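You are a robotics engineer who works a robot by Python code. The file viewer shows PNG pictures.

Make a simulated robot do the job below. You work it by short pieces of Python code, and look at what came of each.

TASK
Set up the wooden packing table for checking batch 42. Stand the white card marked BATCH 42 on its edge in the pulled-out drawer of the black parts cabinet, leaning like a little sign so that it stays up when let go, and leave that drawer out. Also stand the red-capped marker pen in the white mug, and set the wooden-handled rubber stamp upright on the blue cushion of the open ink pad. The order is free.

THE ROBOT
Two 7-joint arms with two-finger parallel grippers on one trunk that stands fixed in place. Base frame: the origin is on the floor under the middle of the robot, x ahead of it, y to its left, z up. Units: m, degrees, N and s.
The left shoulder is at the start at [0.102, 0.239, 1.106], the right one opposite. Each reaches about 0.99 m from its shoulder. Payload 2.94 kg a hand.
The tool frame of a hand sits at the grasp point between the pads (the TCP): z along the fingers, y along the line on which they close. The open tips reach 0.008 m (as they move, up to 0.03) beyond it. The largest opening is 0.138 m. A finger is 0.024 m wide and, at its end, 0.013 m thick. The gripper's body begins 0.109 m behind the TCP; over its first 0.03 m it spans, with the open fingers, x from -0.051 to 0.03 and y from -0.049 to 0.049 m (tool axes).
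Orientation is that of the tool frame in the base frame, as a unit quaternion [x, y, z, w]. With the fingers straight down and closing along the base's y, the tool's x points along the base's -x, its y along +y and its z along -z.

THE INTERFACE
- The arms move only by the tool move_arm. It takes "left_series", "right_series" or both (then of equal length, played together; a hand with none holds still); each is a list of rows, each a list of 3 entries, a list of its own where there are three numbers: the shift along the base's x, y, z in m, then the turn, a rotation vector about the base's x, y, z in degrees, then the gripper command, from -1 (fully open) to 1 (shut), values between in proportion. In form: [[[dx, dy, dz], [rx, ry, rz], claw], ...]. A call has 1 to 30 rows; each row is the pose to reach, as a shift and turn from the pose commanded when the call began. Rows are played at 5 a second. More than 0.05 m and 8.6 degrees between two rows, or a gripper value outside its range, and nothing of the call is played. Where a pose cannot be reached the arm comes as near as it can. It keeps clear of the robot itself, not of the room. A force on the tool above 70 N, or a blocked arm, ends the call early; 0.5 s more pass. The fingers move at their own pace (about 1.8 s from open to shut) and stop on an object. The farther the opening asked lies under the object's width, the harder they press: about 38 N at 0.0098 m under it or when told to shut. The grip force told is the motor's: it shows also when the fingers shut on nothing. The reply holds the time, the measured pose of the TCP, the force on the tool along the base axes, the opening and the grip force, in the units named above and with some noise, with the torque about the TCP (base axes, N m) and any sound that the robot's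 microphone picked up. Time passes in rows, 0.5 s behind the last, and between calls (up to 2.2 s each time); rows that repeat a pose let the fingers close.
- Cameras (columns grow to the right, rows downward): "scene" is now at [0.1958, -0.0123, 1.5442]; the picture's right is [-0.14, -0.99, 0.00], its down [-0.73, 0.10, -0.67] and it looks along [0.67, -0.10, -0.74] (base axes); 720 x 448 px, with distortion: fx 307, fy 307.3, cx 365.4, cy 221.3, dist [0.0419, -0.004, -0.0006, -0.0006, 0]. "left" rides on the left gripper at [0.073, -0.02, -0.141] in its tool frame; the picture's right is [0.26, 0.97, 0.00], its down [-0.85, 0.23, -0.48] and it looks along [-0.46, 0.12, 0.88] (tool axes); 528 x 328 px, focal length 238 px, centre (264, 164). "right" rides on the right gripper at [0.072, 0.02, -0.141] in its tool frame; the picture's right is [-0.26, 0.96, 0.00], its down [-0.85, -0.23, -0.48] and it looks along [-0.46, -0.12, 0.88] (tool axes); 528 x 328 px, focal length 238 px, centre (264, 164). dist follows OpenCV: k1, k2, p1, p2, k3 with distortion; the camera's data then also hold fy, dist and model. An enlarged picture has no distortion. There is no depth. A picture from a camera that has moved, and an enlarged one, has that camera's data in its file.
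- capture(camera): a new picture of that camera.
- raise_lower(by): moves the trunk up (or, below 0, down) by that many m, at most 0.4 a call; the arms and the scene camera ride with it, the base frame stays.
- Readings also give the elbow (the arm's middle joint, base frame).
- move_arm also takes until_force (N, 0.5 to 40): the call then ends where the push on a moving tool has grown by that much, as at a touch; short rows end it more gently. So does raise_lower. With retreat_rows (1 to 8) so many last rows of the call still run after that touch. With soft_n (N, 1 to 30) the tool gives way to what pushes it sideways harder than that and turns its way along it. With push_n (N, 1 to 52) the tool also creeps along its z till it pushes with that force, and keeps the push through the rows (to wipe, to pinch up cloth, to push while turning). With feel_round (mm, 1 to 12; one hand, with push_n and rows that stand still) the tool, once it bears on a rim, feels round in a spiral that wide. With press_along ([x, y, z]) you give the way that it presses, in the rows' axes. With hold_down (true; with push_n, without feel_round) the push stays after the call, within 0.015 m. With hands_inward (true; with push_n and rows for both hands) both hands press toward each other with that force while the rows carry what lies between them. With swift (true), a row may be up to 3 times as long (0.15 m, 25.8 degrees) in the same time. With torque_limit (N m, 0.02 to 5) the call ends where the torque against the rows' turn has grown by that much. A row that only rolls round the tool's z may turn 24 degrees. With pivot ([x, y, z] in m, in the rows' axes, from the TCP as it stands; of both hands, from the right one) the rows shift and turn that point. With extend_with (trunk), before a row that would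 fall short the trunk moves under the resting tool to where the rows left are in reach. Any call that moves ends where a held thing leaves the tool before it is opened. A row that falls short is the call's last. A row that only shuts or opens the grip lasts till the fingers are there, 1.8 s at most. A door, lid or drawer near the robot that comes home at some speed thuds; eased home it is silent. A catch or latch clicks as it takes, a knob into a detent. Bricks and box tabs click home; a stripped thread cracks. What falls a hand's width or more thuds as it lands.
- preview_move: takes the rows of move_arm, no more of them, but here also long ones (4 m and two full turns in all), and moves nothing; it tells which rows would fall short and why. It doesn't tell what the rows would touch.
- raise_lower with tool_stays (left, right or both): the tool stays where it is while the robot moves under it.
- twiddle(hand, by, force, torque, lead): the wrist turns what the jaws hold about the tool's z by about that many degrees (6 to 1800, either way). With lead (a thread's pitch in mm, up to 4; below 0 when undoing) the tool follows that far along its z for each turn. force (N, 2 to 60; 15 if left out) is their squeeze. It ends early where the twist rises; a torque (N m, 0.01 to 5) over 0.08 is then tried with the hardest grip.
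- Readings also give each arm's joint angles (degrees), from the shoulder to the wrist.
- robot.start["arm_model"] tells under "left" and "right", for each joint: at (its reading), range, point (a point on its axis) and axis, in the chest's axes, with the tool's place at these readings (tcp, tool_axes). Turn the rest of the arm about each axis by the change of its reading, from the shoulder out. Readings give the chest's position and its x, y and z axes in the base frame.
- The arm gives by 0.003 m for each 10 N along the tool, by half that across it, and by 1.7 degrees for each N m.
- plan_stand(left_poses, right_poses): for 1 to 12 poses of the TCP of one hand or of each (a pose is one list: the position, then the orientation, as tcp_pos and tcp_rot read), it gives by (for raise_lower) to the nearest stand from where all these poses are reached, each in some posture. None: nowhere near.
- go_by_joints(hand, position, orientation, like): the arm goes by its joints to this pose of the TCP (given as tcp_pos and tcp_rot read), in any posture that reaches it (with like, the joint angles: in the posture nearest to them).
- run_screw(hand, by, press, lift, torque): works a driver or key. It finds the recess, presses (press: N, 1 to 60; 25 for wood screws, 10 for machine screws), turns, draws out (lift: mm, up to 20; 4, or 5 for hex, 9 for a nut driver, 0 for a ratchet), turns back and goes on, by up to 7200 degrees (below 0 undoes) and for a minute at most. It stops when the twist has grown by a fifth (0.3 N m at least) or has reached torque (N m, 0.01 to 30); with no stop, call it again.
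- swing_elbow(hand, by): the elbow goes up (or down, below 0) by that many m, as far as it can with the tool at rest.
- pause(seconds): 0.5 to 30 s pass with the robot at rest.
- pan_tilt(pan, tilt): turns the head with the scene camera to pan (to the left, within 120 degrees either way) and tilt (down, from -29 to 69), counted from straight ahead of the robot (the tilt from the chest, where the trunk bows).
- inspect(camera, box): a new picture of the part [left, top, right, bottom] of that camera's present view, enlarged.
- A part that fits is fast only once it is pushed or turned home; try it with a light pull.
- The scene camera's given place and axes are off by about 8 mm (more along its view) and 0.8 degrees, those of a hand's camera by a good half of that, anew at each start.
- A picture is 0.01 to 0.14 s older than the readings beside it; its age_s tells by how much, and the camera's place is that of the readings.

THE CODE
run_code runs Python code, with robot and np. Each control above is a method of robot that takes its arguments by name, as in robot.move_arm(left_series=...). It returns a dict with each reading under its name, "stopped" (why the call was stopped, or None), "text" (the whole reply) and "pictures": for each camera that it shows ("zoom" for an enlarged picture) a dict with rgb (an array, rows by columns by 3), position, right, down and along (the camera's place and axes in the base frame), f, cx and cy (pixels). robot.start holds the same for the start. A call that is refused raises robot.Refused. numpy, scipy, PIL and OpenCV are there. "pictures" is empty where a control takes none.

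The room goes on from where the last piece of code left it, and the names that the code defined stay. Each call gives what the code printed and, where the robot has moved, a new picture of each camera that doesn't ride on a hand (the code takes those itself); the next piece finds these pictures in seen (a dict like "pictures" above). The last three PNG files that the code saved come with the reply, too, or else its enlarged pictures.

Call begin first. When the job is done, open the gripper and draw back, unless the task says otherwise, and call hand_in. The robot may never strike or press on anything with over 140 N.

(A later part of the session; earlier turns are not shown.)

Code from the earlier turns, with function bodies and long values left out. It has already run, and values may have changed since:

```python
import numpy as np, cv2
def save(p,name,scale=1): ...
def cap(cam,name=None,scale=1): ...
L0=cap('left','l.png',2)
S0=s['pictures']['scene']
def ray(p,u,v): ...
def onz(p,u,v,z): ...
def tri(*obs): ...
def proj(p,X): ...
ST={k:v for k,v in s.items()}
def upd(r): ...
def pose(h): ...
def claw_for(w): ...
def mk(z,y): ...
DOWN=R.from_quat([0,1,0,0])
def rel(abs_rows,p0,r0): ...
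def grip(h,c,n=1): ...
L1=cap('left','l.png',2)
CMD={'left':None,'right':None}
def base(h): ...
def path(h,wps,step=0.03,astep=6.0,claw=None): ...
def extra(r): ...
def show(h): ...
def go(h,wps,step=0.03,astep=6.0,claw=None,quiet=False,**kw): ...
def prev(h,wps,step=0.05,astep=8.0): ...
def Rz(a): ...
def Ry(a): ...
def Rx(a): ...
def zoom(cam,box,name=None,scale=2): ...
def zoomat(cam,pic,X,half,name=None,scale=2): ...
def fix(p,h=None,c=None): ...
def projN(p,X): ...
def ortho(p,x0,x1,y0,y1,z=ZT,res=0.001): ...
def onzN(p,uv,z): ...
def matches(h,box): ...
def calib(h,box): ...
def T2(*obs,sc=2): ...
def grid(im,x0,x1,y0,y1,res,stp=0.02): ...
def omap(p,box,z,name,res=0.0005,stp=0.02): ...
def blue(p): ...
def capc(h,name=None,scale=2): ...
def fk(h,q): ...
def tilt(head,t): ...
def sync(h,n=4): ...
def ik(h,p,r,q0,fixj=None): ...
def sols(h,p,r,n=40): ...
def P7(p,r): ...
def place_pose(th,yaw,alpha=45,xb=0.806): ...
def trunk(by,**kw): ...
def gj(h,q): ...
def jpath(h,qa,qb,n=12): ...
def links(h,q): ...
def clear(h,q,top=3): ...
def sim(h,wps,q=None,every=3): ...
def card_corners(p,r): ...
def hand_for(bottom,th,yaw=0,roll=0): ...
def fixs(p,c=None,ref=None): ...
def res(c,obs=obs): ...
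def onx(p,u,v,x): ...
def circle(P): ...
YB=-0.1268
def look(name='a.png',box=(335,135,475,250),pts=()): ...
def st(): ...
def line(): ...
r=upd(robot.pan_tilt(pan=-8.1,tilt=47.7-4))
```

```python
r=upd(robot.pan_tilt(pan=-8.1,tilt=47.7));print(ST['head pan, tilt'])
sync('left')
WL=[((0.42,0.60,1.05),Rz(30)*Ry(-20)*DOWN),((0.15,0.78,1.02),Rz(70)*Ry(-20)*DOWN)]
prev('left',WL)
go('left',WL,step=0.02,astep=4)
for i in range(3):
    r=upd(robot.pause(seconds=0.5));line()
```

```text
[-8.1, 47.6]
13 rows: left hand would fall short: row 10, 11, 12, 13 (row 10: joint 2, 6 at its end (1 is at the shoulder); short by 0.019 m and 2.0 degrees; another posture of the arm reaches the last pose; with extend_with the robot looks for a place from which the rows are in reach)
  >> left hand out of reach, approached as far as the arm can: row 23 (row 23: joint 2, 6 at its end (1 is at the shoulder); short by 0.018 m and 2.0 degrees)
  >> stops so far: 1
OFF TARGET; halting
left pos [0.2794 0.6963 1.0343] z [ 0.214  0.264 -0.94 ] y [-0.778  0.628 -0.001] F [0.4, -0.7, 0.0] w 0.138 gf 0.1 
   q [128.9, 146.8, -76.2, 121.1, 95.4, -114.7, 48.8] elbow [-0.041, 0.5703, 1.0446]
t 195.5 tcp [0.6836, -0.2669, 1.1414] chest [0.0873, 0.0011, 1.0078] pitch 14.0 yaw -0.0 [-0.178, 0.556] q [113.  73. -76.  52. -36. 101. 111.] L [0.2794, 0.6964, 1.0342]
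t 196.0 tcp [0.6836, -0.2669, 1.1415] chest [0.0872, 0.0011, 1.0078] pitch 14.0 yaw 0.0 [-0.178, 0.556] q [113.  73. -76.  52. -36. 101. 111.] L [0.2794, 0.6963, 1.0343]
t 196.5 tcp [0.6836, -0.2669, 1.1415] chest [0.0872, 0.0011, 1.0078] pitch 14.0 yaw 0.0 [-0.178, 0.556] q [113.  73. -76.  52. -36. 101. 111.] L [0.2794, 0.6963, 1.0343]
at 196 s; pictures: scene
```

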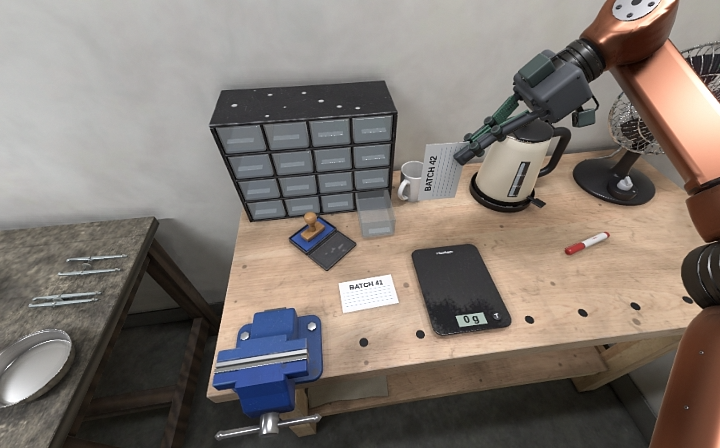

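```python
def extra(r):
    keys=('time:','left_','right_','trunk travel','chest ','head pan','left joints allow','right joints allow','stops so far')
    for l in r['text'].split('\n'):
        if l.strip() and not l.startswith(keys): print('  >>',l)
sync('left')
go('left',[((0.37,0.68,1.02),Rz(45)*Ry(-40)*DOWN)],step=0.01,astep=3)
sync('right')
def steady(n=3):
    X=[]
    for i in range(n):
        upd(robot.pause(seconds=0.5));X.append(list(ST['right_tcp_pos'])+list(ST['chest position']))
    X=np.array(X);sp=np.ptp(X,axis=0);print('  spread',sp.round(4),'chest',ST['chest position'],ST['trunk travel left (down, up)']);return sp[:3].max()<0.003
for tgt in [hand_for([0.66,-0.13,0.93],2,-6),hand_for([0.71,YB,0.91],2,-5),hand_for([0.75,YB,0.905],2,-4)]:
    go('right',[tgt],step=0.008,astep=2)
    if not steady(): break
cc=card_corners(*pose('right'));print(cc)
Z6=look(pts=list(cc)+[(0.7619,-0.1717,0.8861),(0.7622,-0.0834,0.8866)],box=(320,150,460,260))
R11=capc('right','r.png')
```

```text
>> left hand out of reach, approached as far as the arm can: row 5 (row 5: joint 2, 6 at its end (1 is at the shoulder); short by 0.008 m and 2.0 degrees)
OFF TARGET; halting
left pos [0.3135 0.6909 1.0306] z [ 0.313  0.356 -0.881] y [-0.755  0.655 -0.003] F [-0.8, -0.2, 0.3] w 0.138 gf 0.1 
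   q [142.7, 146.7, -85.0, 127.4, 85.4, -114.8, 49.7] elbow [-0.0164, 0.5827, 0.9992]
right pos [ 0.6594 -0.1689  1.0433] z [ 0.043  0.708 -0.705] y [-0.994  0.1    0.04 ] F [0.5, -0.1, 0.4] w 0.0023 gf 34.9 
   q [104.3, 78.2, -73.5, 81.0, -38.1, 76.3, 122.7] elbow [0.3635, -0.5217, 1.1207]
  spread [0.0001 0.     0.0001 0.     0.     0.    ] chest [0.0877, -0.0, 1.0053] [-0.178, 0.556]
right pos [ 0.7109 -0.1657  1.0232] z [ 0.036  0.701 -0.713] y [-0.996  0.088  0.036] F [0.4, -0.3, -0.9] w 0.0023 gf 34.4 
   q [105.6, 71.4, -77.1, 69.8, -37.7, 78.5, 116.9] elbow [0.399, -0.4912, 1.1093]
  spread [0.0005 0.0005 0.0003 0.     0.0001 0.    ] chest [0.0883, 0.0002, 1.0032] [-0.174, 0.56]
right pos [ 0.7504 -0.1682  1.0163] z [ 0.023  0.702 -0.712] y [-0.997  0.069  0.036] F [0.3, -0.2, -0.7] w 0.0023 gf 34.1 
   q [106.0, 64.6, -78.3, 57.3, -37.4, 83.0, 111.6] elbow [0.4298, -0.4579, 1.1038]
  spread [0.     0.0001 0.0001 0.0001 0.     0.    ] chest [0.0883, 0.0003, 1.0032] [-0.174, 0.56]
[[ 0.7517 -0.0898  0.9033]
 [ 0.7465 -0.1658  0.9033]
 [ 0.751  -0.1661  1.0302]
 [ 0.7563 -0.0901  1.0303]]
at 210 s; pictures: scene, a.png, r.png
```

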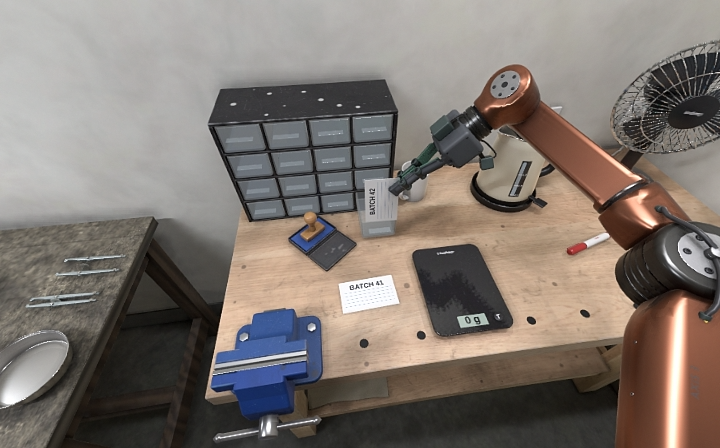

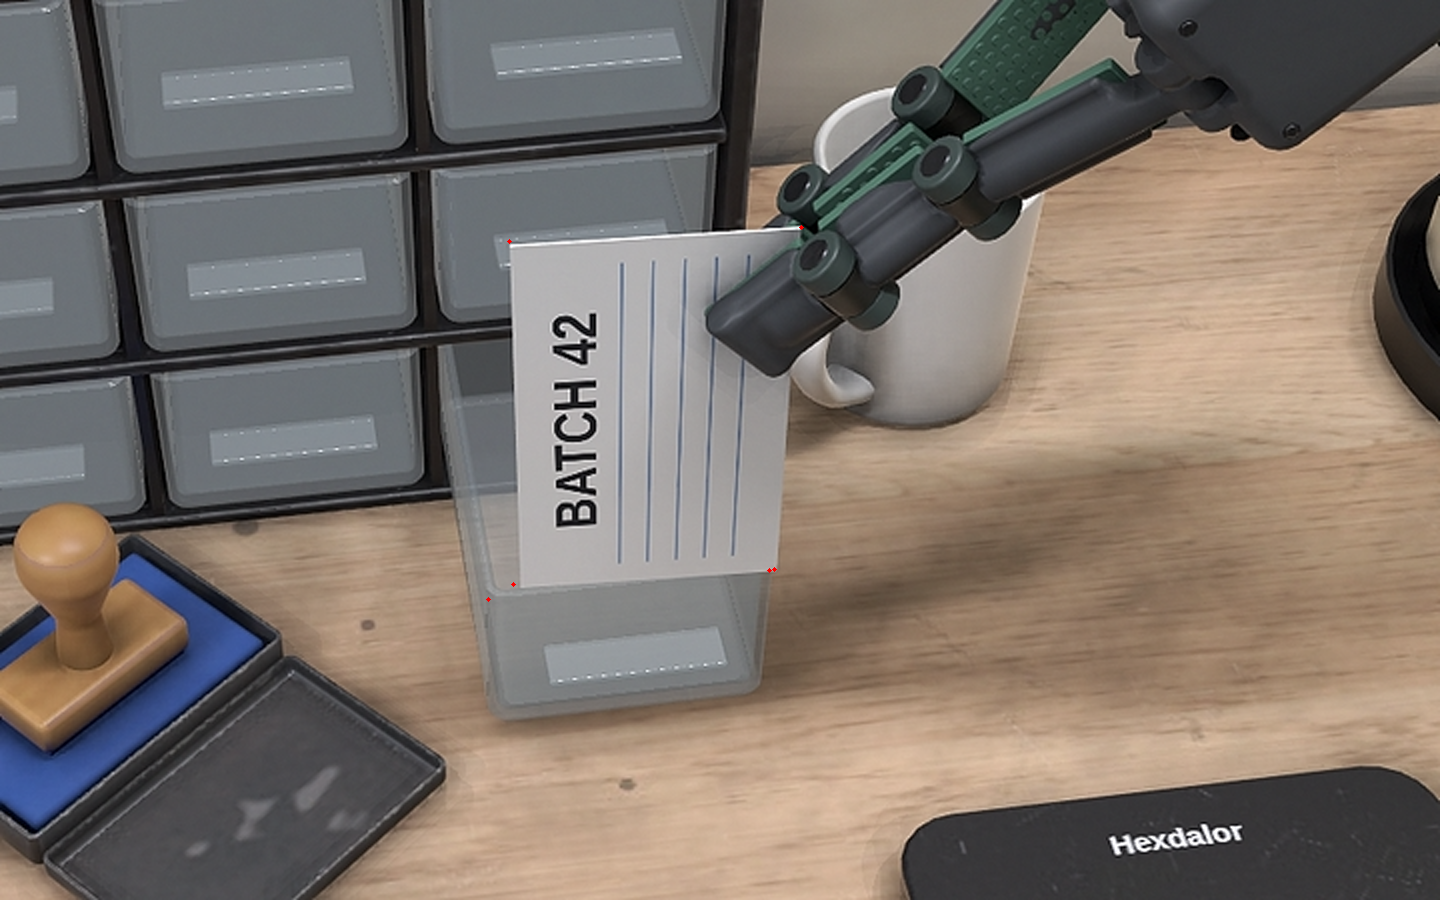

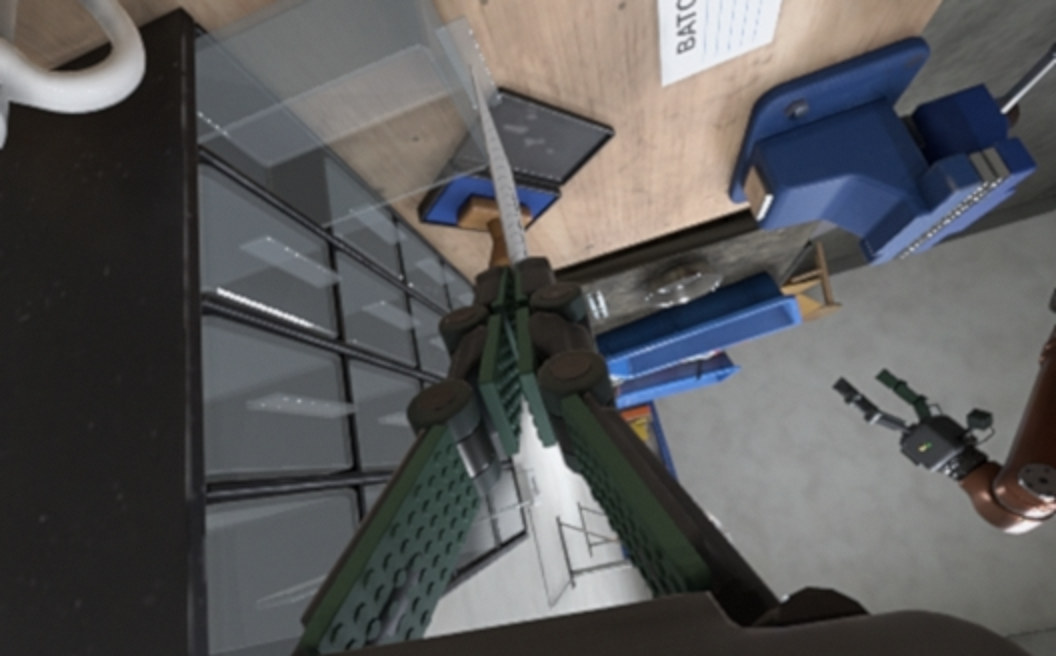

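```python
YB=-0.1256
def fixpos(h,n=4):
    X=[]
    for i in range(n): upd(robot.capture(camera='scene'));X.append(ST[h+'_tcp_pos'])
    return np.mean(X,0)
q=sim('right',[hand_for([0.78,YB,0.895],2,-4),hand_for([0.78,YB,0.84],2,-4),hand_for([0.808,YB,0.835],2,-3),hand_for([0.808,YB,0.83],7,-3)],every=1);print(links('right',q)[1])
sync('right')
go('right',[hand_for([0.78,YB,0.897],2,-4)],step=0.004,astep=1,until_force=3);steady()
cc=card_corners(*pose('right'));print(cc)
Z6=look(pts=list(cc)+[(0.7619,-0.1717,0.8861),(0.7622,-0.0834,0.8866),(0.78,-0.1717,0.886),(0.78,-0.0834,0.886)],box=(345,185,425,245))
```

```text
[ 0.781 -0.166  1.008] [106.  59. -80.  47. -37.  86. 108.] 0.0 [(0.049, 'fing', 'cab'), (0.05, 'body', 'cab')]
[ 0.781 -0.166  0.98 ] [104.  60. -79.  50. -37.  83. 107.] 0.0 [(0.049, 'fing', 'cab'), (0.05, 'body', 'cab')]
[ 0.781 -0.166  0.953] [101.  60. -79.  52. -37.  81. 106.] 0.0 [(0.043, 'hub', 'kettle2'), (0.048, 'fore2', 'kettle2')]
[ 0.81  -0.166  0.948] [102.  53. -81.  39. -36.  86. 100.] 0.0 [(0.02, 'fing', 'cab'), (0.029, 'hub', 'kettle2')]
[ 0.82  -0.166  0.942] [103.  45. -84.  22. -34.  95.  98.] 0.0 [(0.008, 'fing', 'cab'), (0.021, 'hub', 'kettle2')]
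[ 0.8338 -0.3936  1.0775]
right pos [ 0.7819 -0.1638  1.0112] z [ 0.02   0.702 -0.712] y [-0.997  0.067  0.038] F [0.5, 0.8, 0.5] w 0.0023 gf 34.2 
   q [106.7, 58.6, -79.4, 46.5, -37.1, 86.4, 107.9] elbow [0.4472, -0.4277, 1.0992]
  spread [0.     0.0001 0.     0.0001 0.     0.    ] chest [0.0884, 0.0003, 1.0032] [-0.174, 0.56]
[[ 0.7831 -0.0861  0.8981]
 [ 0.7779 -0.1621  0.898 ]
 [ 0.7826 -0.1627  1.0249]
 [ 0.7879 -0.0866  1.0251]]
at 214 s; pictures: scene, a.png
```

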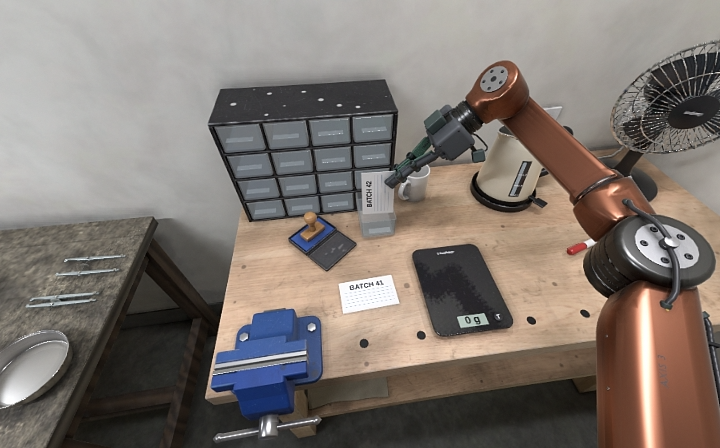

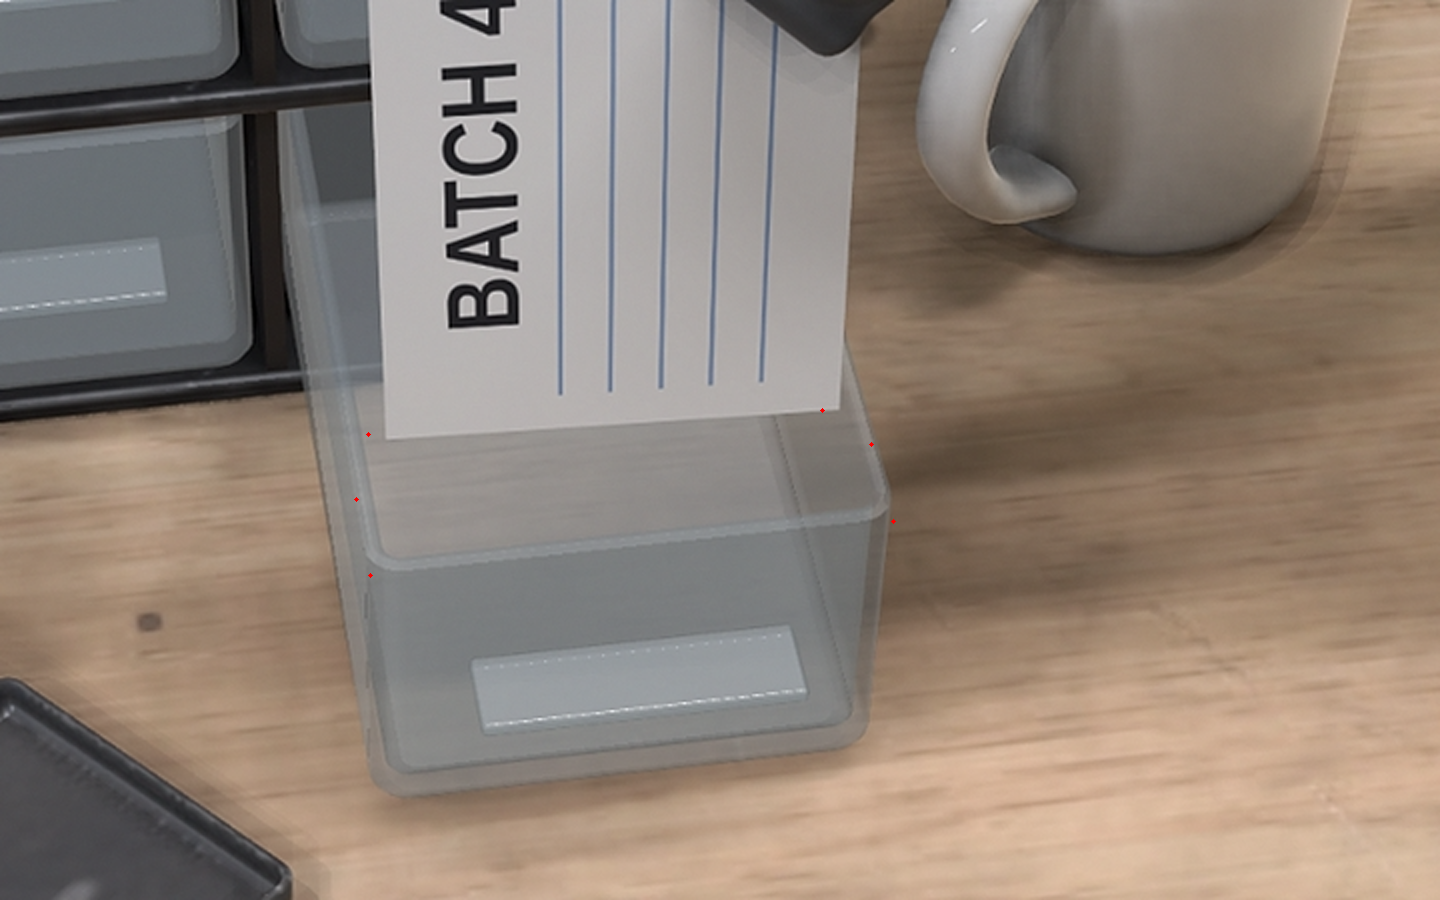

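```python
YB=-0.1262
go('right',[hand_for([0.78,YB,0.875],2,-4)],step=0.002,astep=1,until_force=2.5)
Z6=look('b.png',box=(345,180,425,245))
if not ST['stopped'] and CMD['right'] is not None:
    go('right',[hand_for([0.783,YB,0.842],2,-4)],step=0.003,astep=1,until_force=2.5)
steady()
cc=card_corners(*pose('right'));print(cc)
Z6=look(pts=list(cc),box=(335,165,445,250))
R11=capc('right','r.png')
```

```text
right pos [ 0.7823 -0.1635  0.9896] z [ 0.022  0.703 -0.711] y [-0.997  0.069  0.037] F [-0.4, 0.9, -0.6] w 0.0023 gf 34.2 
   q [104.5, 59.2, -79.1, 48.6, -37.4, 84.3, 107.2] elbow [0.4496, -0.4356, 1.086]
right pos [ 0.7852 -0.1645  0.9551] z [ 0.022  0.703 -0.711] y [-0.997  0.069  0.037] F [0.3, -0.3, -0.6] w 0.0023 gf 33.6 
   q [101.5, 59.2, -78.9, 50.2, -37.7, 81.6, 105.7] elbow [0.4488, -0.4412, 1.0691]
  spread [0.0001 0.     0.     0.     0.     0.    ] chest [0.0884, 0.0003, 1.0032] [-0.174, 0.56]
[[ 0.7862 -0.0865  0.8424]
 [ 0.781  -0.1625  0.8423]
 [ 0.7857 -0.1631  0.9692]
 [ 0.791  -0.087   0.9694]]
at 221 s; pictures: scene, b.png, a.png, r.png
```

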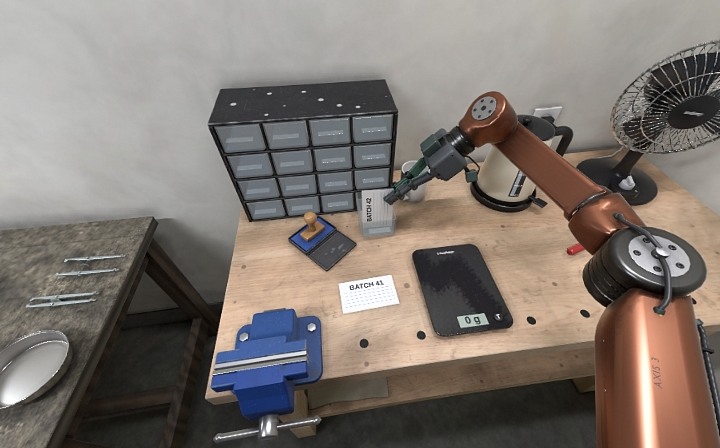

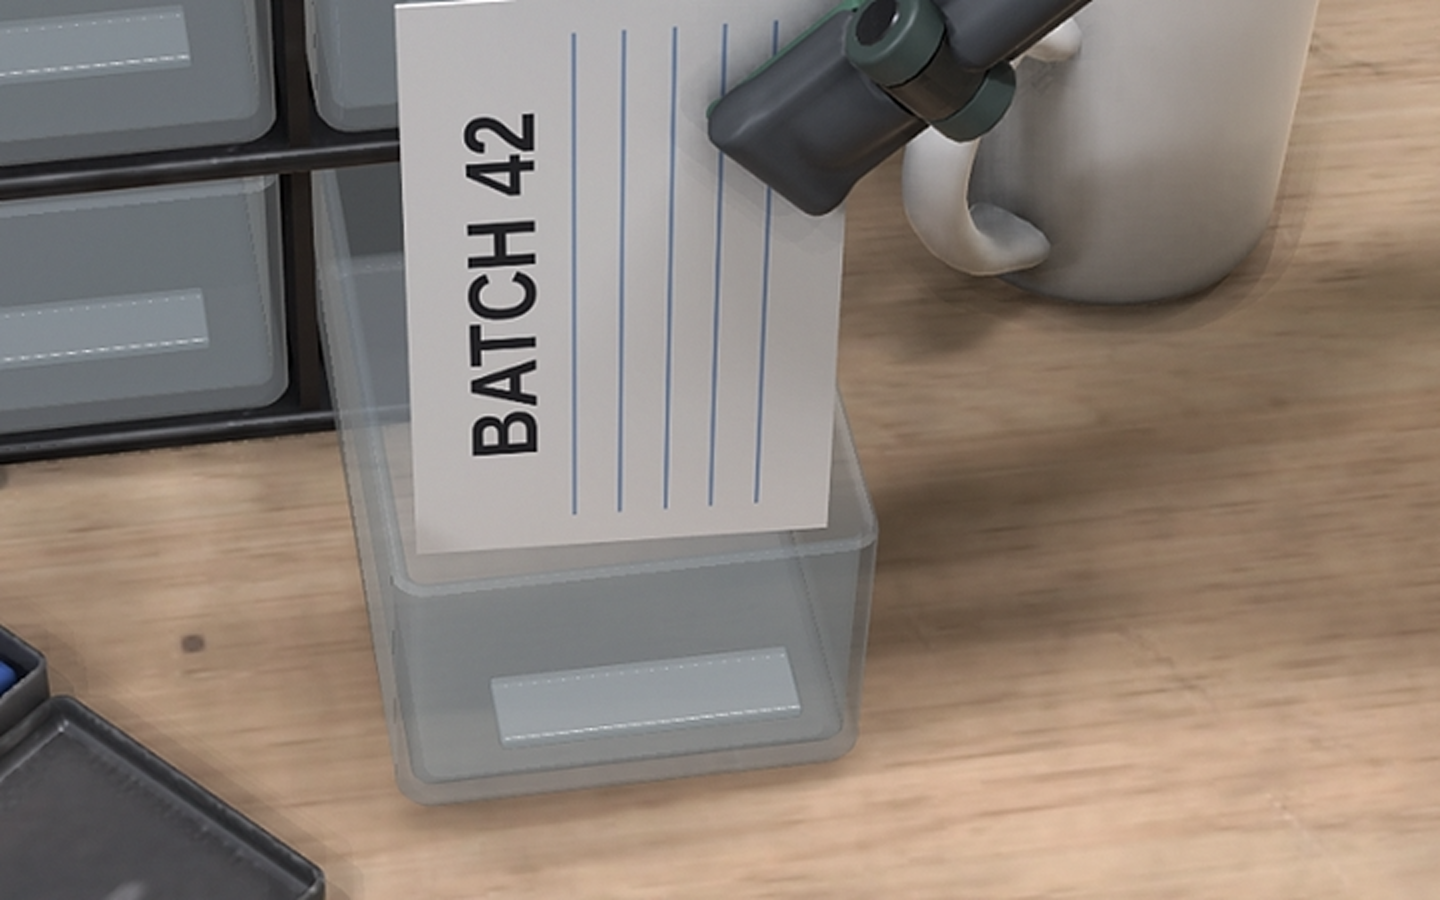

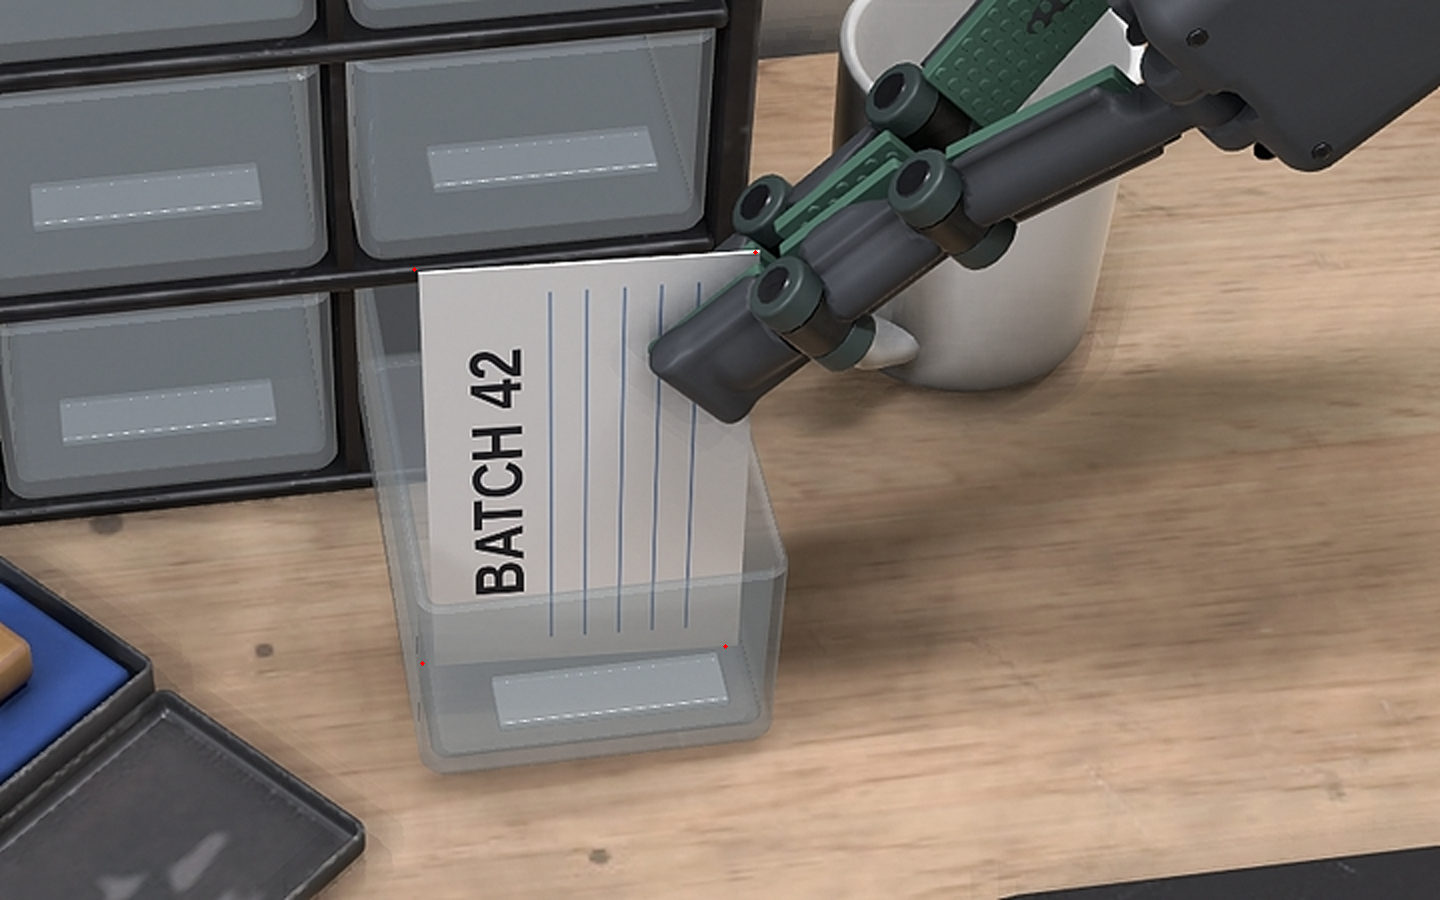

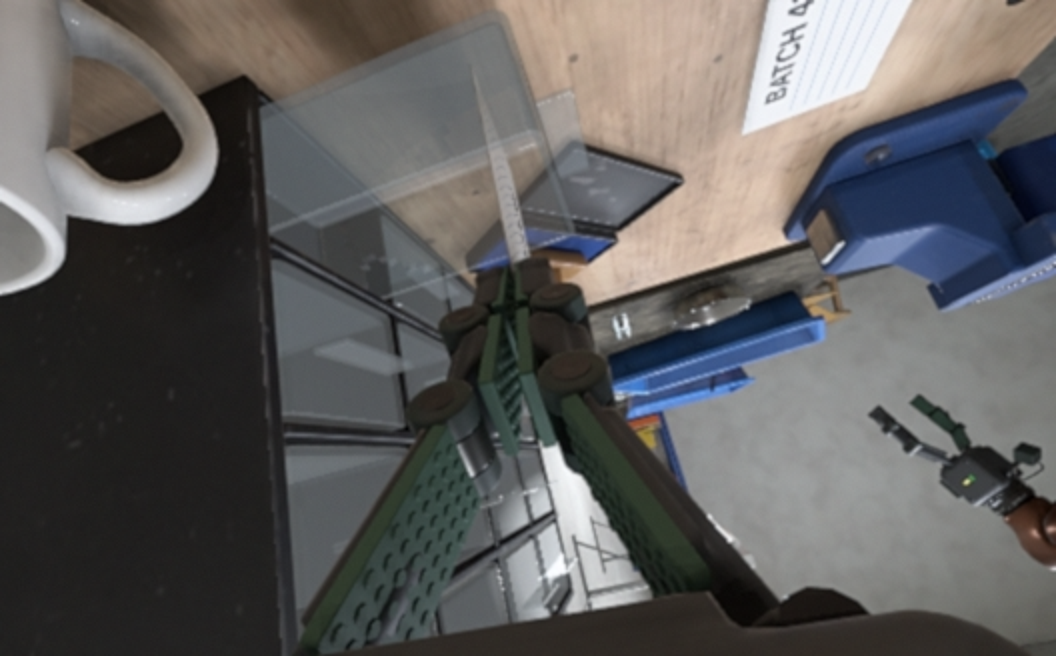

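```python
YB=-0.1260
T1=hand_for([0.797,YB,0.838],3,-3,-0.8);T2_=hand_for([0.807,YB,0.836],5,-2.5,-0.8);T3=hand_for([0.807,YB,0.824],5,-2.5,-0.8)
prev('right',[T1,T2_,T3])
ok=True
for T in (T1,T2_):
    r=go('right',[T],step=0.002,astep=0.4,until_force=3)
    ok=(not r['stopped']) and CMD['right'] is not None and steady()
    print(clear('right',np.array(ST['right_joint angles'])))
    if not ok: break
if ok:
    r=go('right',[T3],step=0.0007,until_force=2);steady()
cc=card_corners(*pose('right'));print(cc)
Z6=look(pts=list(cc),box=(335,155,455,245))
R11=capc('right','r.png')
```

```text
3 rows: every row is in reach
right pos [ 0.8006 -0.166   0.9512] z [-0.004  0.712 -0.702] y [-0.997  0.05   0.056] F [0.0, 0.5, 0.3] w 0.0023 gf 34.1 
   q [101.8, 54.7, -79.7, 41.2, -36.4, 86.0, 102.1] elbow [0.4659, -0.415, 1.0624]
  spread [0.     0.0001 0.     0.     0.     0.    ] chest [0.0884, 0.0003, 1.0032] [-0.174, 0.56]
[(0.029, 'fing', 'cab'), (0.03, 'hub', 'kettle2'), (0.035, 'fore2', 'kettle2')]
right pos [ 0.8146 -0.1665  0.9483] z [-0.03   0.716 -0.698] y [-0.996  0.041  0.085] F [0.2, 0.4, 0.4] w 0.0023 gf 33.7 
   q [102.9, 49.0, -81.3, 29.5, -35.1, 91.9, 98.9] elbow [0.4799, -0.3827, 1.0612]
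  spread [0.     0.0002 0.0001 0.     0.     0.    ] chest [0.0884, 0.0003, 1.0032] [-0.174, 0.56]
[(0.014, 'fing', 'cab'), (0.023, 'hub', 'kettle2'), (0.028, 'body', 'cab')]
  >> stopped in row 14 (right hand): the force on the tool changed by as much as was asked; the commanded pose now lies on the row's line, as far along as the tool got
right pos [ 0.8162 -0.1656  0.9431] z [-0.033  0.717 -0.696] y [-0.995  0.041  0.089] F [0.3, 0.2, 1.6] w 0.0023 gf 34.2 
   q [102.3, 48.7, -81.3, 29.4, -35.0, 91.7, 98.7] elbow [0.4805, -0.3798, 1.0539]
  spread [0.0001 0.0001 0.     0.     0.     0.0001] chest [0.0883, 0.0003, 1.0032] [-0.174, 0.56]
[[ 0.8089 -0.0854  0.8326]
 [ 0.8056 -0.1615  0.831 ]
 [ 0.8167 -0.1645  0.9575]
 [ 0.82   -0.0884  0.959 ]]
at 233 s; pictures: scene, a.png, r.png
```

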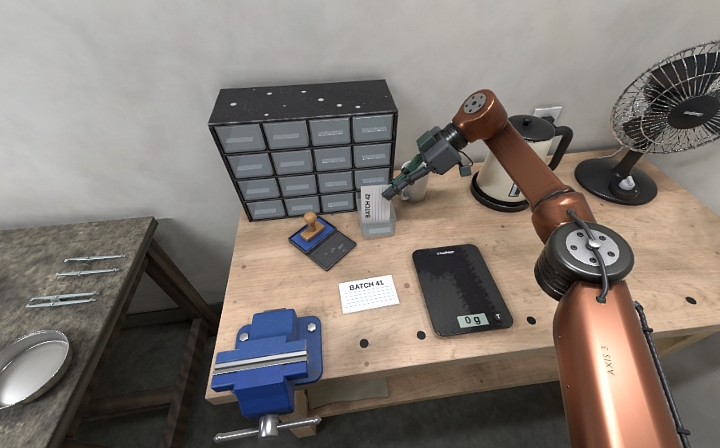

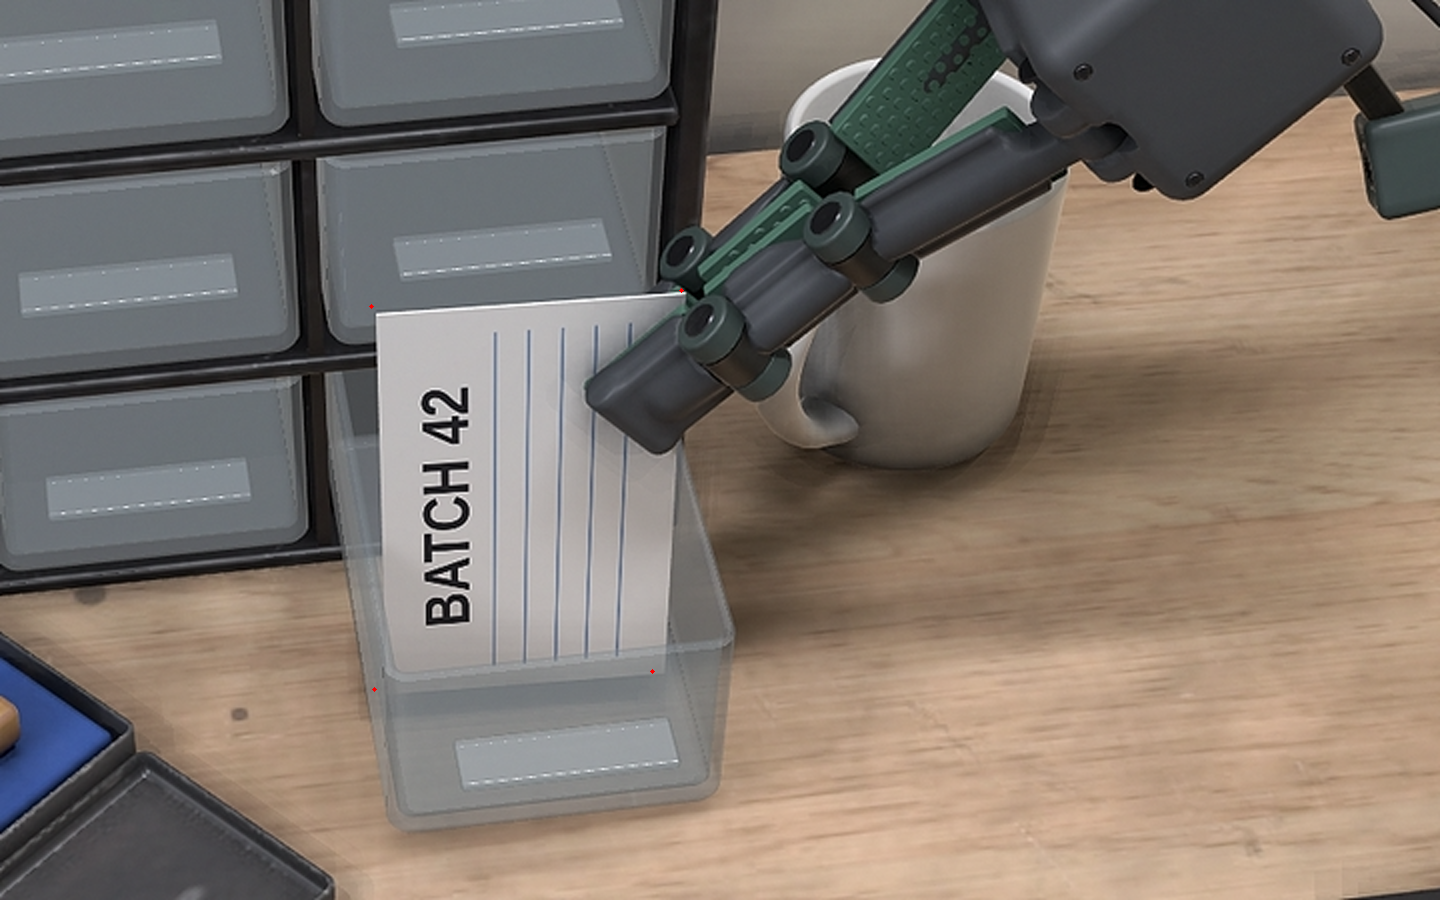

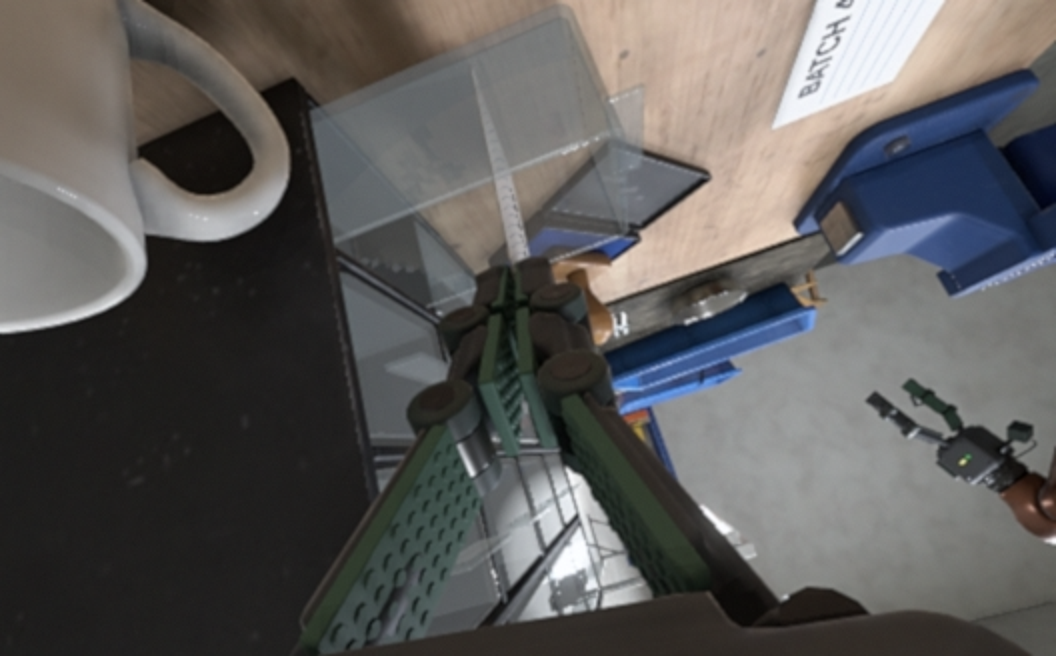

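```python
for w in (0.006,0.012,0.018,0.024,0.030): grip('right',claw_for(w))
Z6=look(box=(335,155,455,245))
R11=capc('right','r.png')
sync('right');p,r_=base('right')
OUT1=(p+np.array([0,-0.036,0.010]),Rz(-2)*Rx(-8)*r_);OUT2=(p+np.array([-0.03,-0.05,0.025]),Rz(-6)*Rx(-10)*r_)
print(OUT1[1].as_matrix()[:,2])
q=sim('right',[OUT1,OUT2],every=1);print(clear('right',q,5));prev('right',[OUT1,OUT2])
```

```text
right pos [ 0.8158 -0.1657  0.943 ] z [-0.033  0.714 -0.699] y [-0.995  0.041  0.089] F [0.4, -0.1, 0.5] w 0.0053 gf 0.1 
   q [102.3, 48.8, -81.2, 29.8, -35.1, 91.5, 98.8] elbow [0.4835, -0.3825, 1.0589]
right pos [ 0.8156 -0.1655  0.943 ] z [-0.033  0.714 -0.699] y [-0.995  0.041  0.089] F [-0.9, -0.1, -1.2] w 0.0125 gf 0.1 
   q [102.4, 48.7, -81.3, 29.4, -35.1, 91.6, 98.8] elbow [0.481, -0.379, 1.0551]
right pos [ 0.8148 -0.1652  0.9426] z [-0.033  0.714 -0.699] y [-0.995  0.041  0.089] F [-0.3, 0.4, -0.4] w 0.0179 gf 0.0 
   q [102.3, 48.8, -81.2, 29.9, -35.1, 91.4, 98.9] elbow [0.4793, -0.3817, 1.055]
right pos [ 0.815  -0.166   0.9421] z [-0.034  0.715 -0.698] y [-0.995  0.039  0.089] F [-0.6, -0.4, 0.2] w 0.0242 gf 0.2 
   q [102.3, 48.8, -81.2, 29.6, -35.1, 91.6, 98.8] elbow [0.4838, -0.3795, 1.0532]
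right pos [ 0.8159 -0.1656  0.9425] z [-0.034  0.715 -0.698] y [-0.995  0.039  0.089] F [-0.2, 0.0, -0.5] w 0.0301 gf 0.1 
   q [102.3, 48.8, -81.2, 29.7, -35.1, 91.6, 98.9] elbow [0.4821, -0.3808, 1.0537]
[-0.0125  0.6115 -0.7911]
[ 0.816 -0.184  0.948] [104.  49. -83.  28. -37.  93.  99.] 0.0 [(0.02, 'fing', 'cab'), (0.027, 'hub', 'kettle2')]
[ 0.816 -0.202  0.952] [106.  50. -85.  27. -40.  95. 100.] 0.0 [(0.032, 'fing', 'cab'), (0.041, 'hub', 'kettle2')]
[ 0.786 -0.216  0.968] [107.  60. -84.  45. -42.  88. 110.] 0.0 [(0.063, 'fing', 'cab'), (0.068, 'hub', 'kettle2')]
[(0.063, 'fing', 'cab'), (0.068, 'hub', 'kettle2'), (0.072, 'body', 'cab'), (0.073, 'fore2', 'kettle2'), (0.078, 'fing', 'mug')]
3 rows: every row is in reach
at 237 s; pictures: scene, a.png, r.png
```

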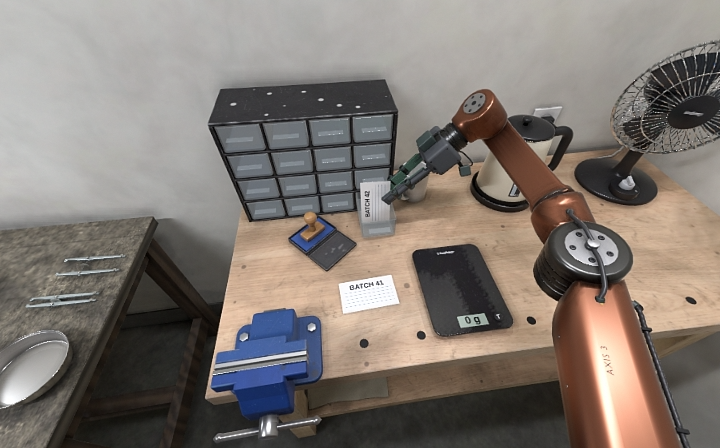

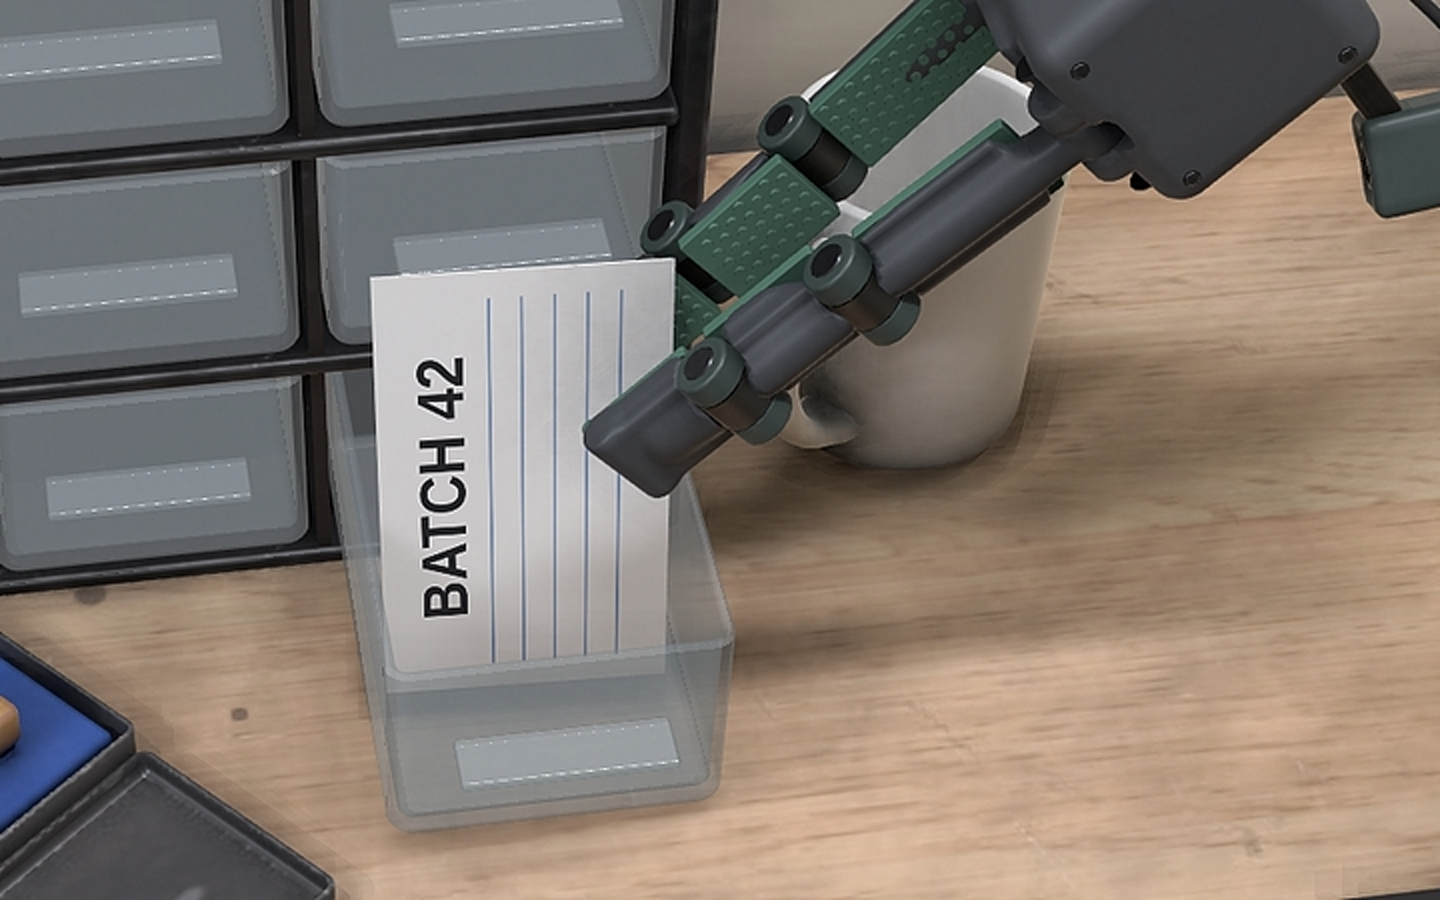

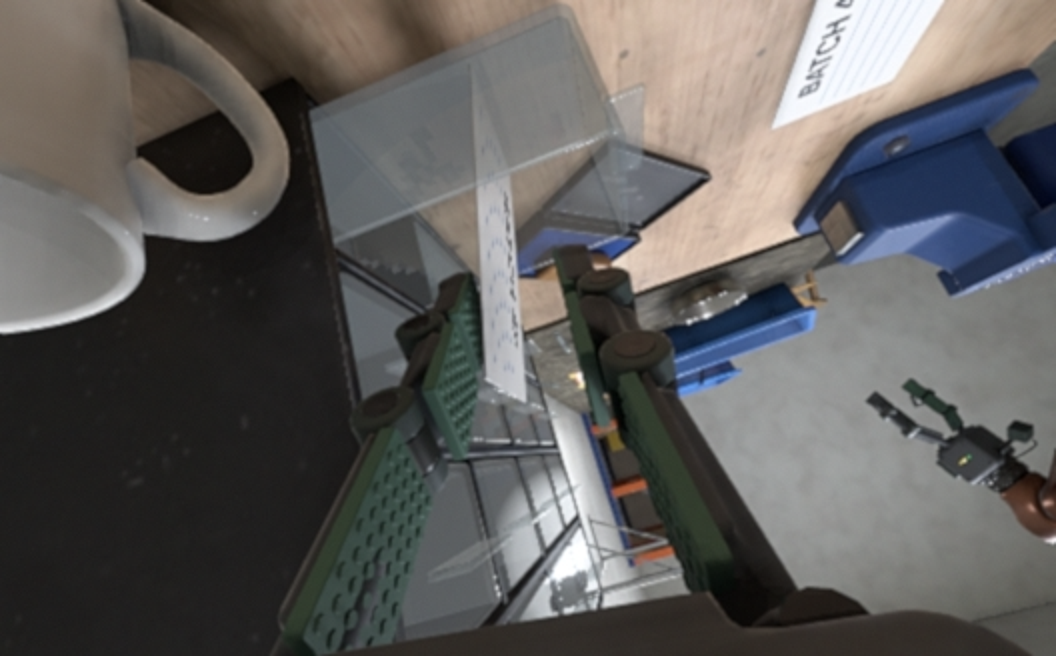

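```python
go('right',[OUT1],step=0.005,astep=1.2)
upd(robot.pause(seconds=1.0))
Z6=look(box=(335,155,455,245))
R12=capc('right','r.png')
```

```text
right pos [ 0.8156 -0.2032  0.9502] z [-0.009  0.612 -0.791] y [-0.992  0.091  0.082] F [-0.5, -0.3, -0.8] w 0.0301 gf 0.1 
   q [106.0, 50.1, -85.0, 27.5, -40.0, 94.3, 100.0] elbow [0.4779, -0.3808, 1.0752]
at 240 s; pictures: scene, a.png, r.png
```

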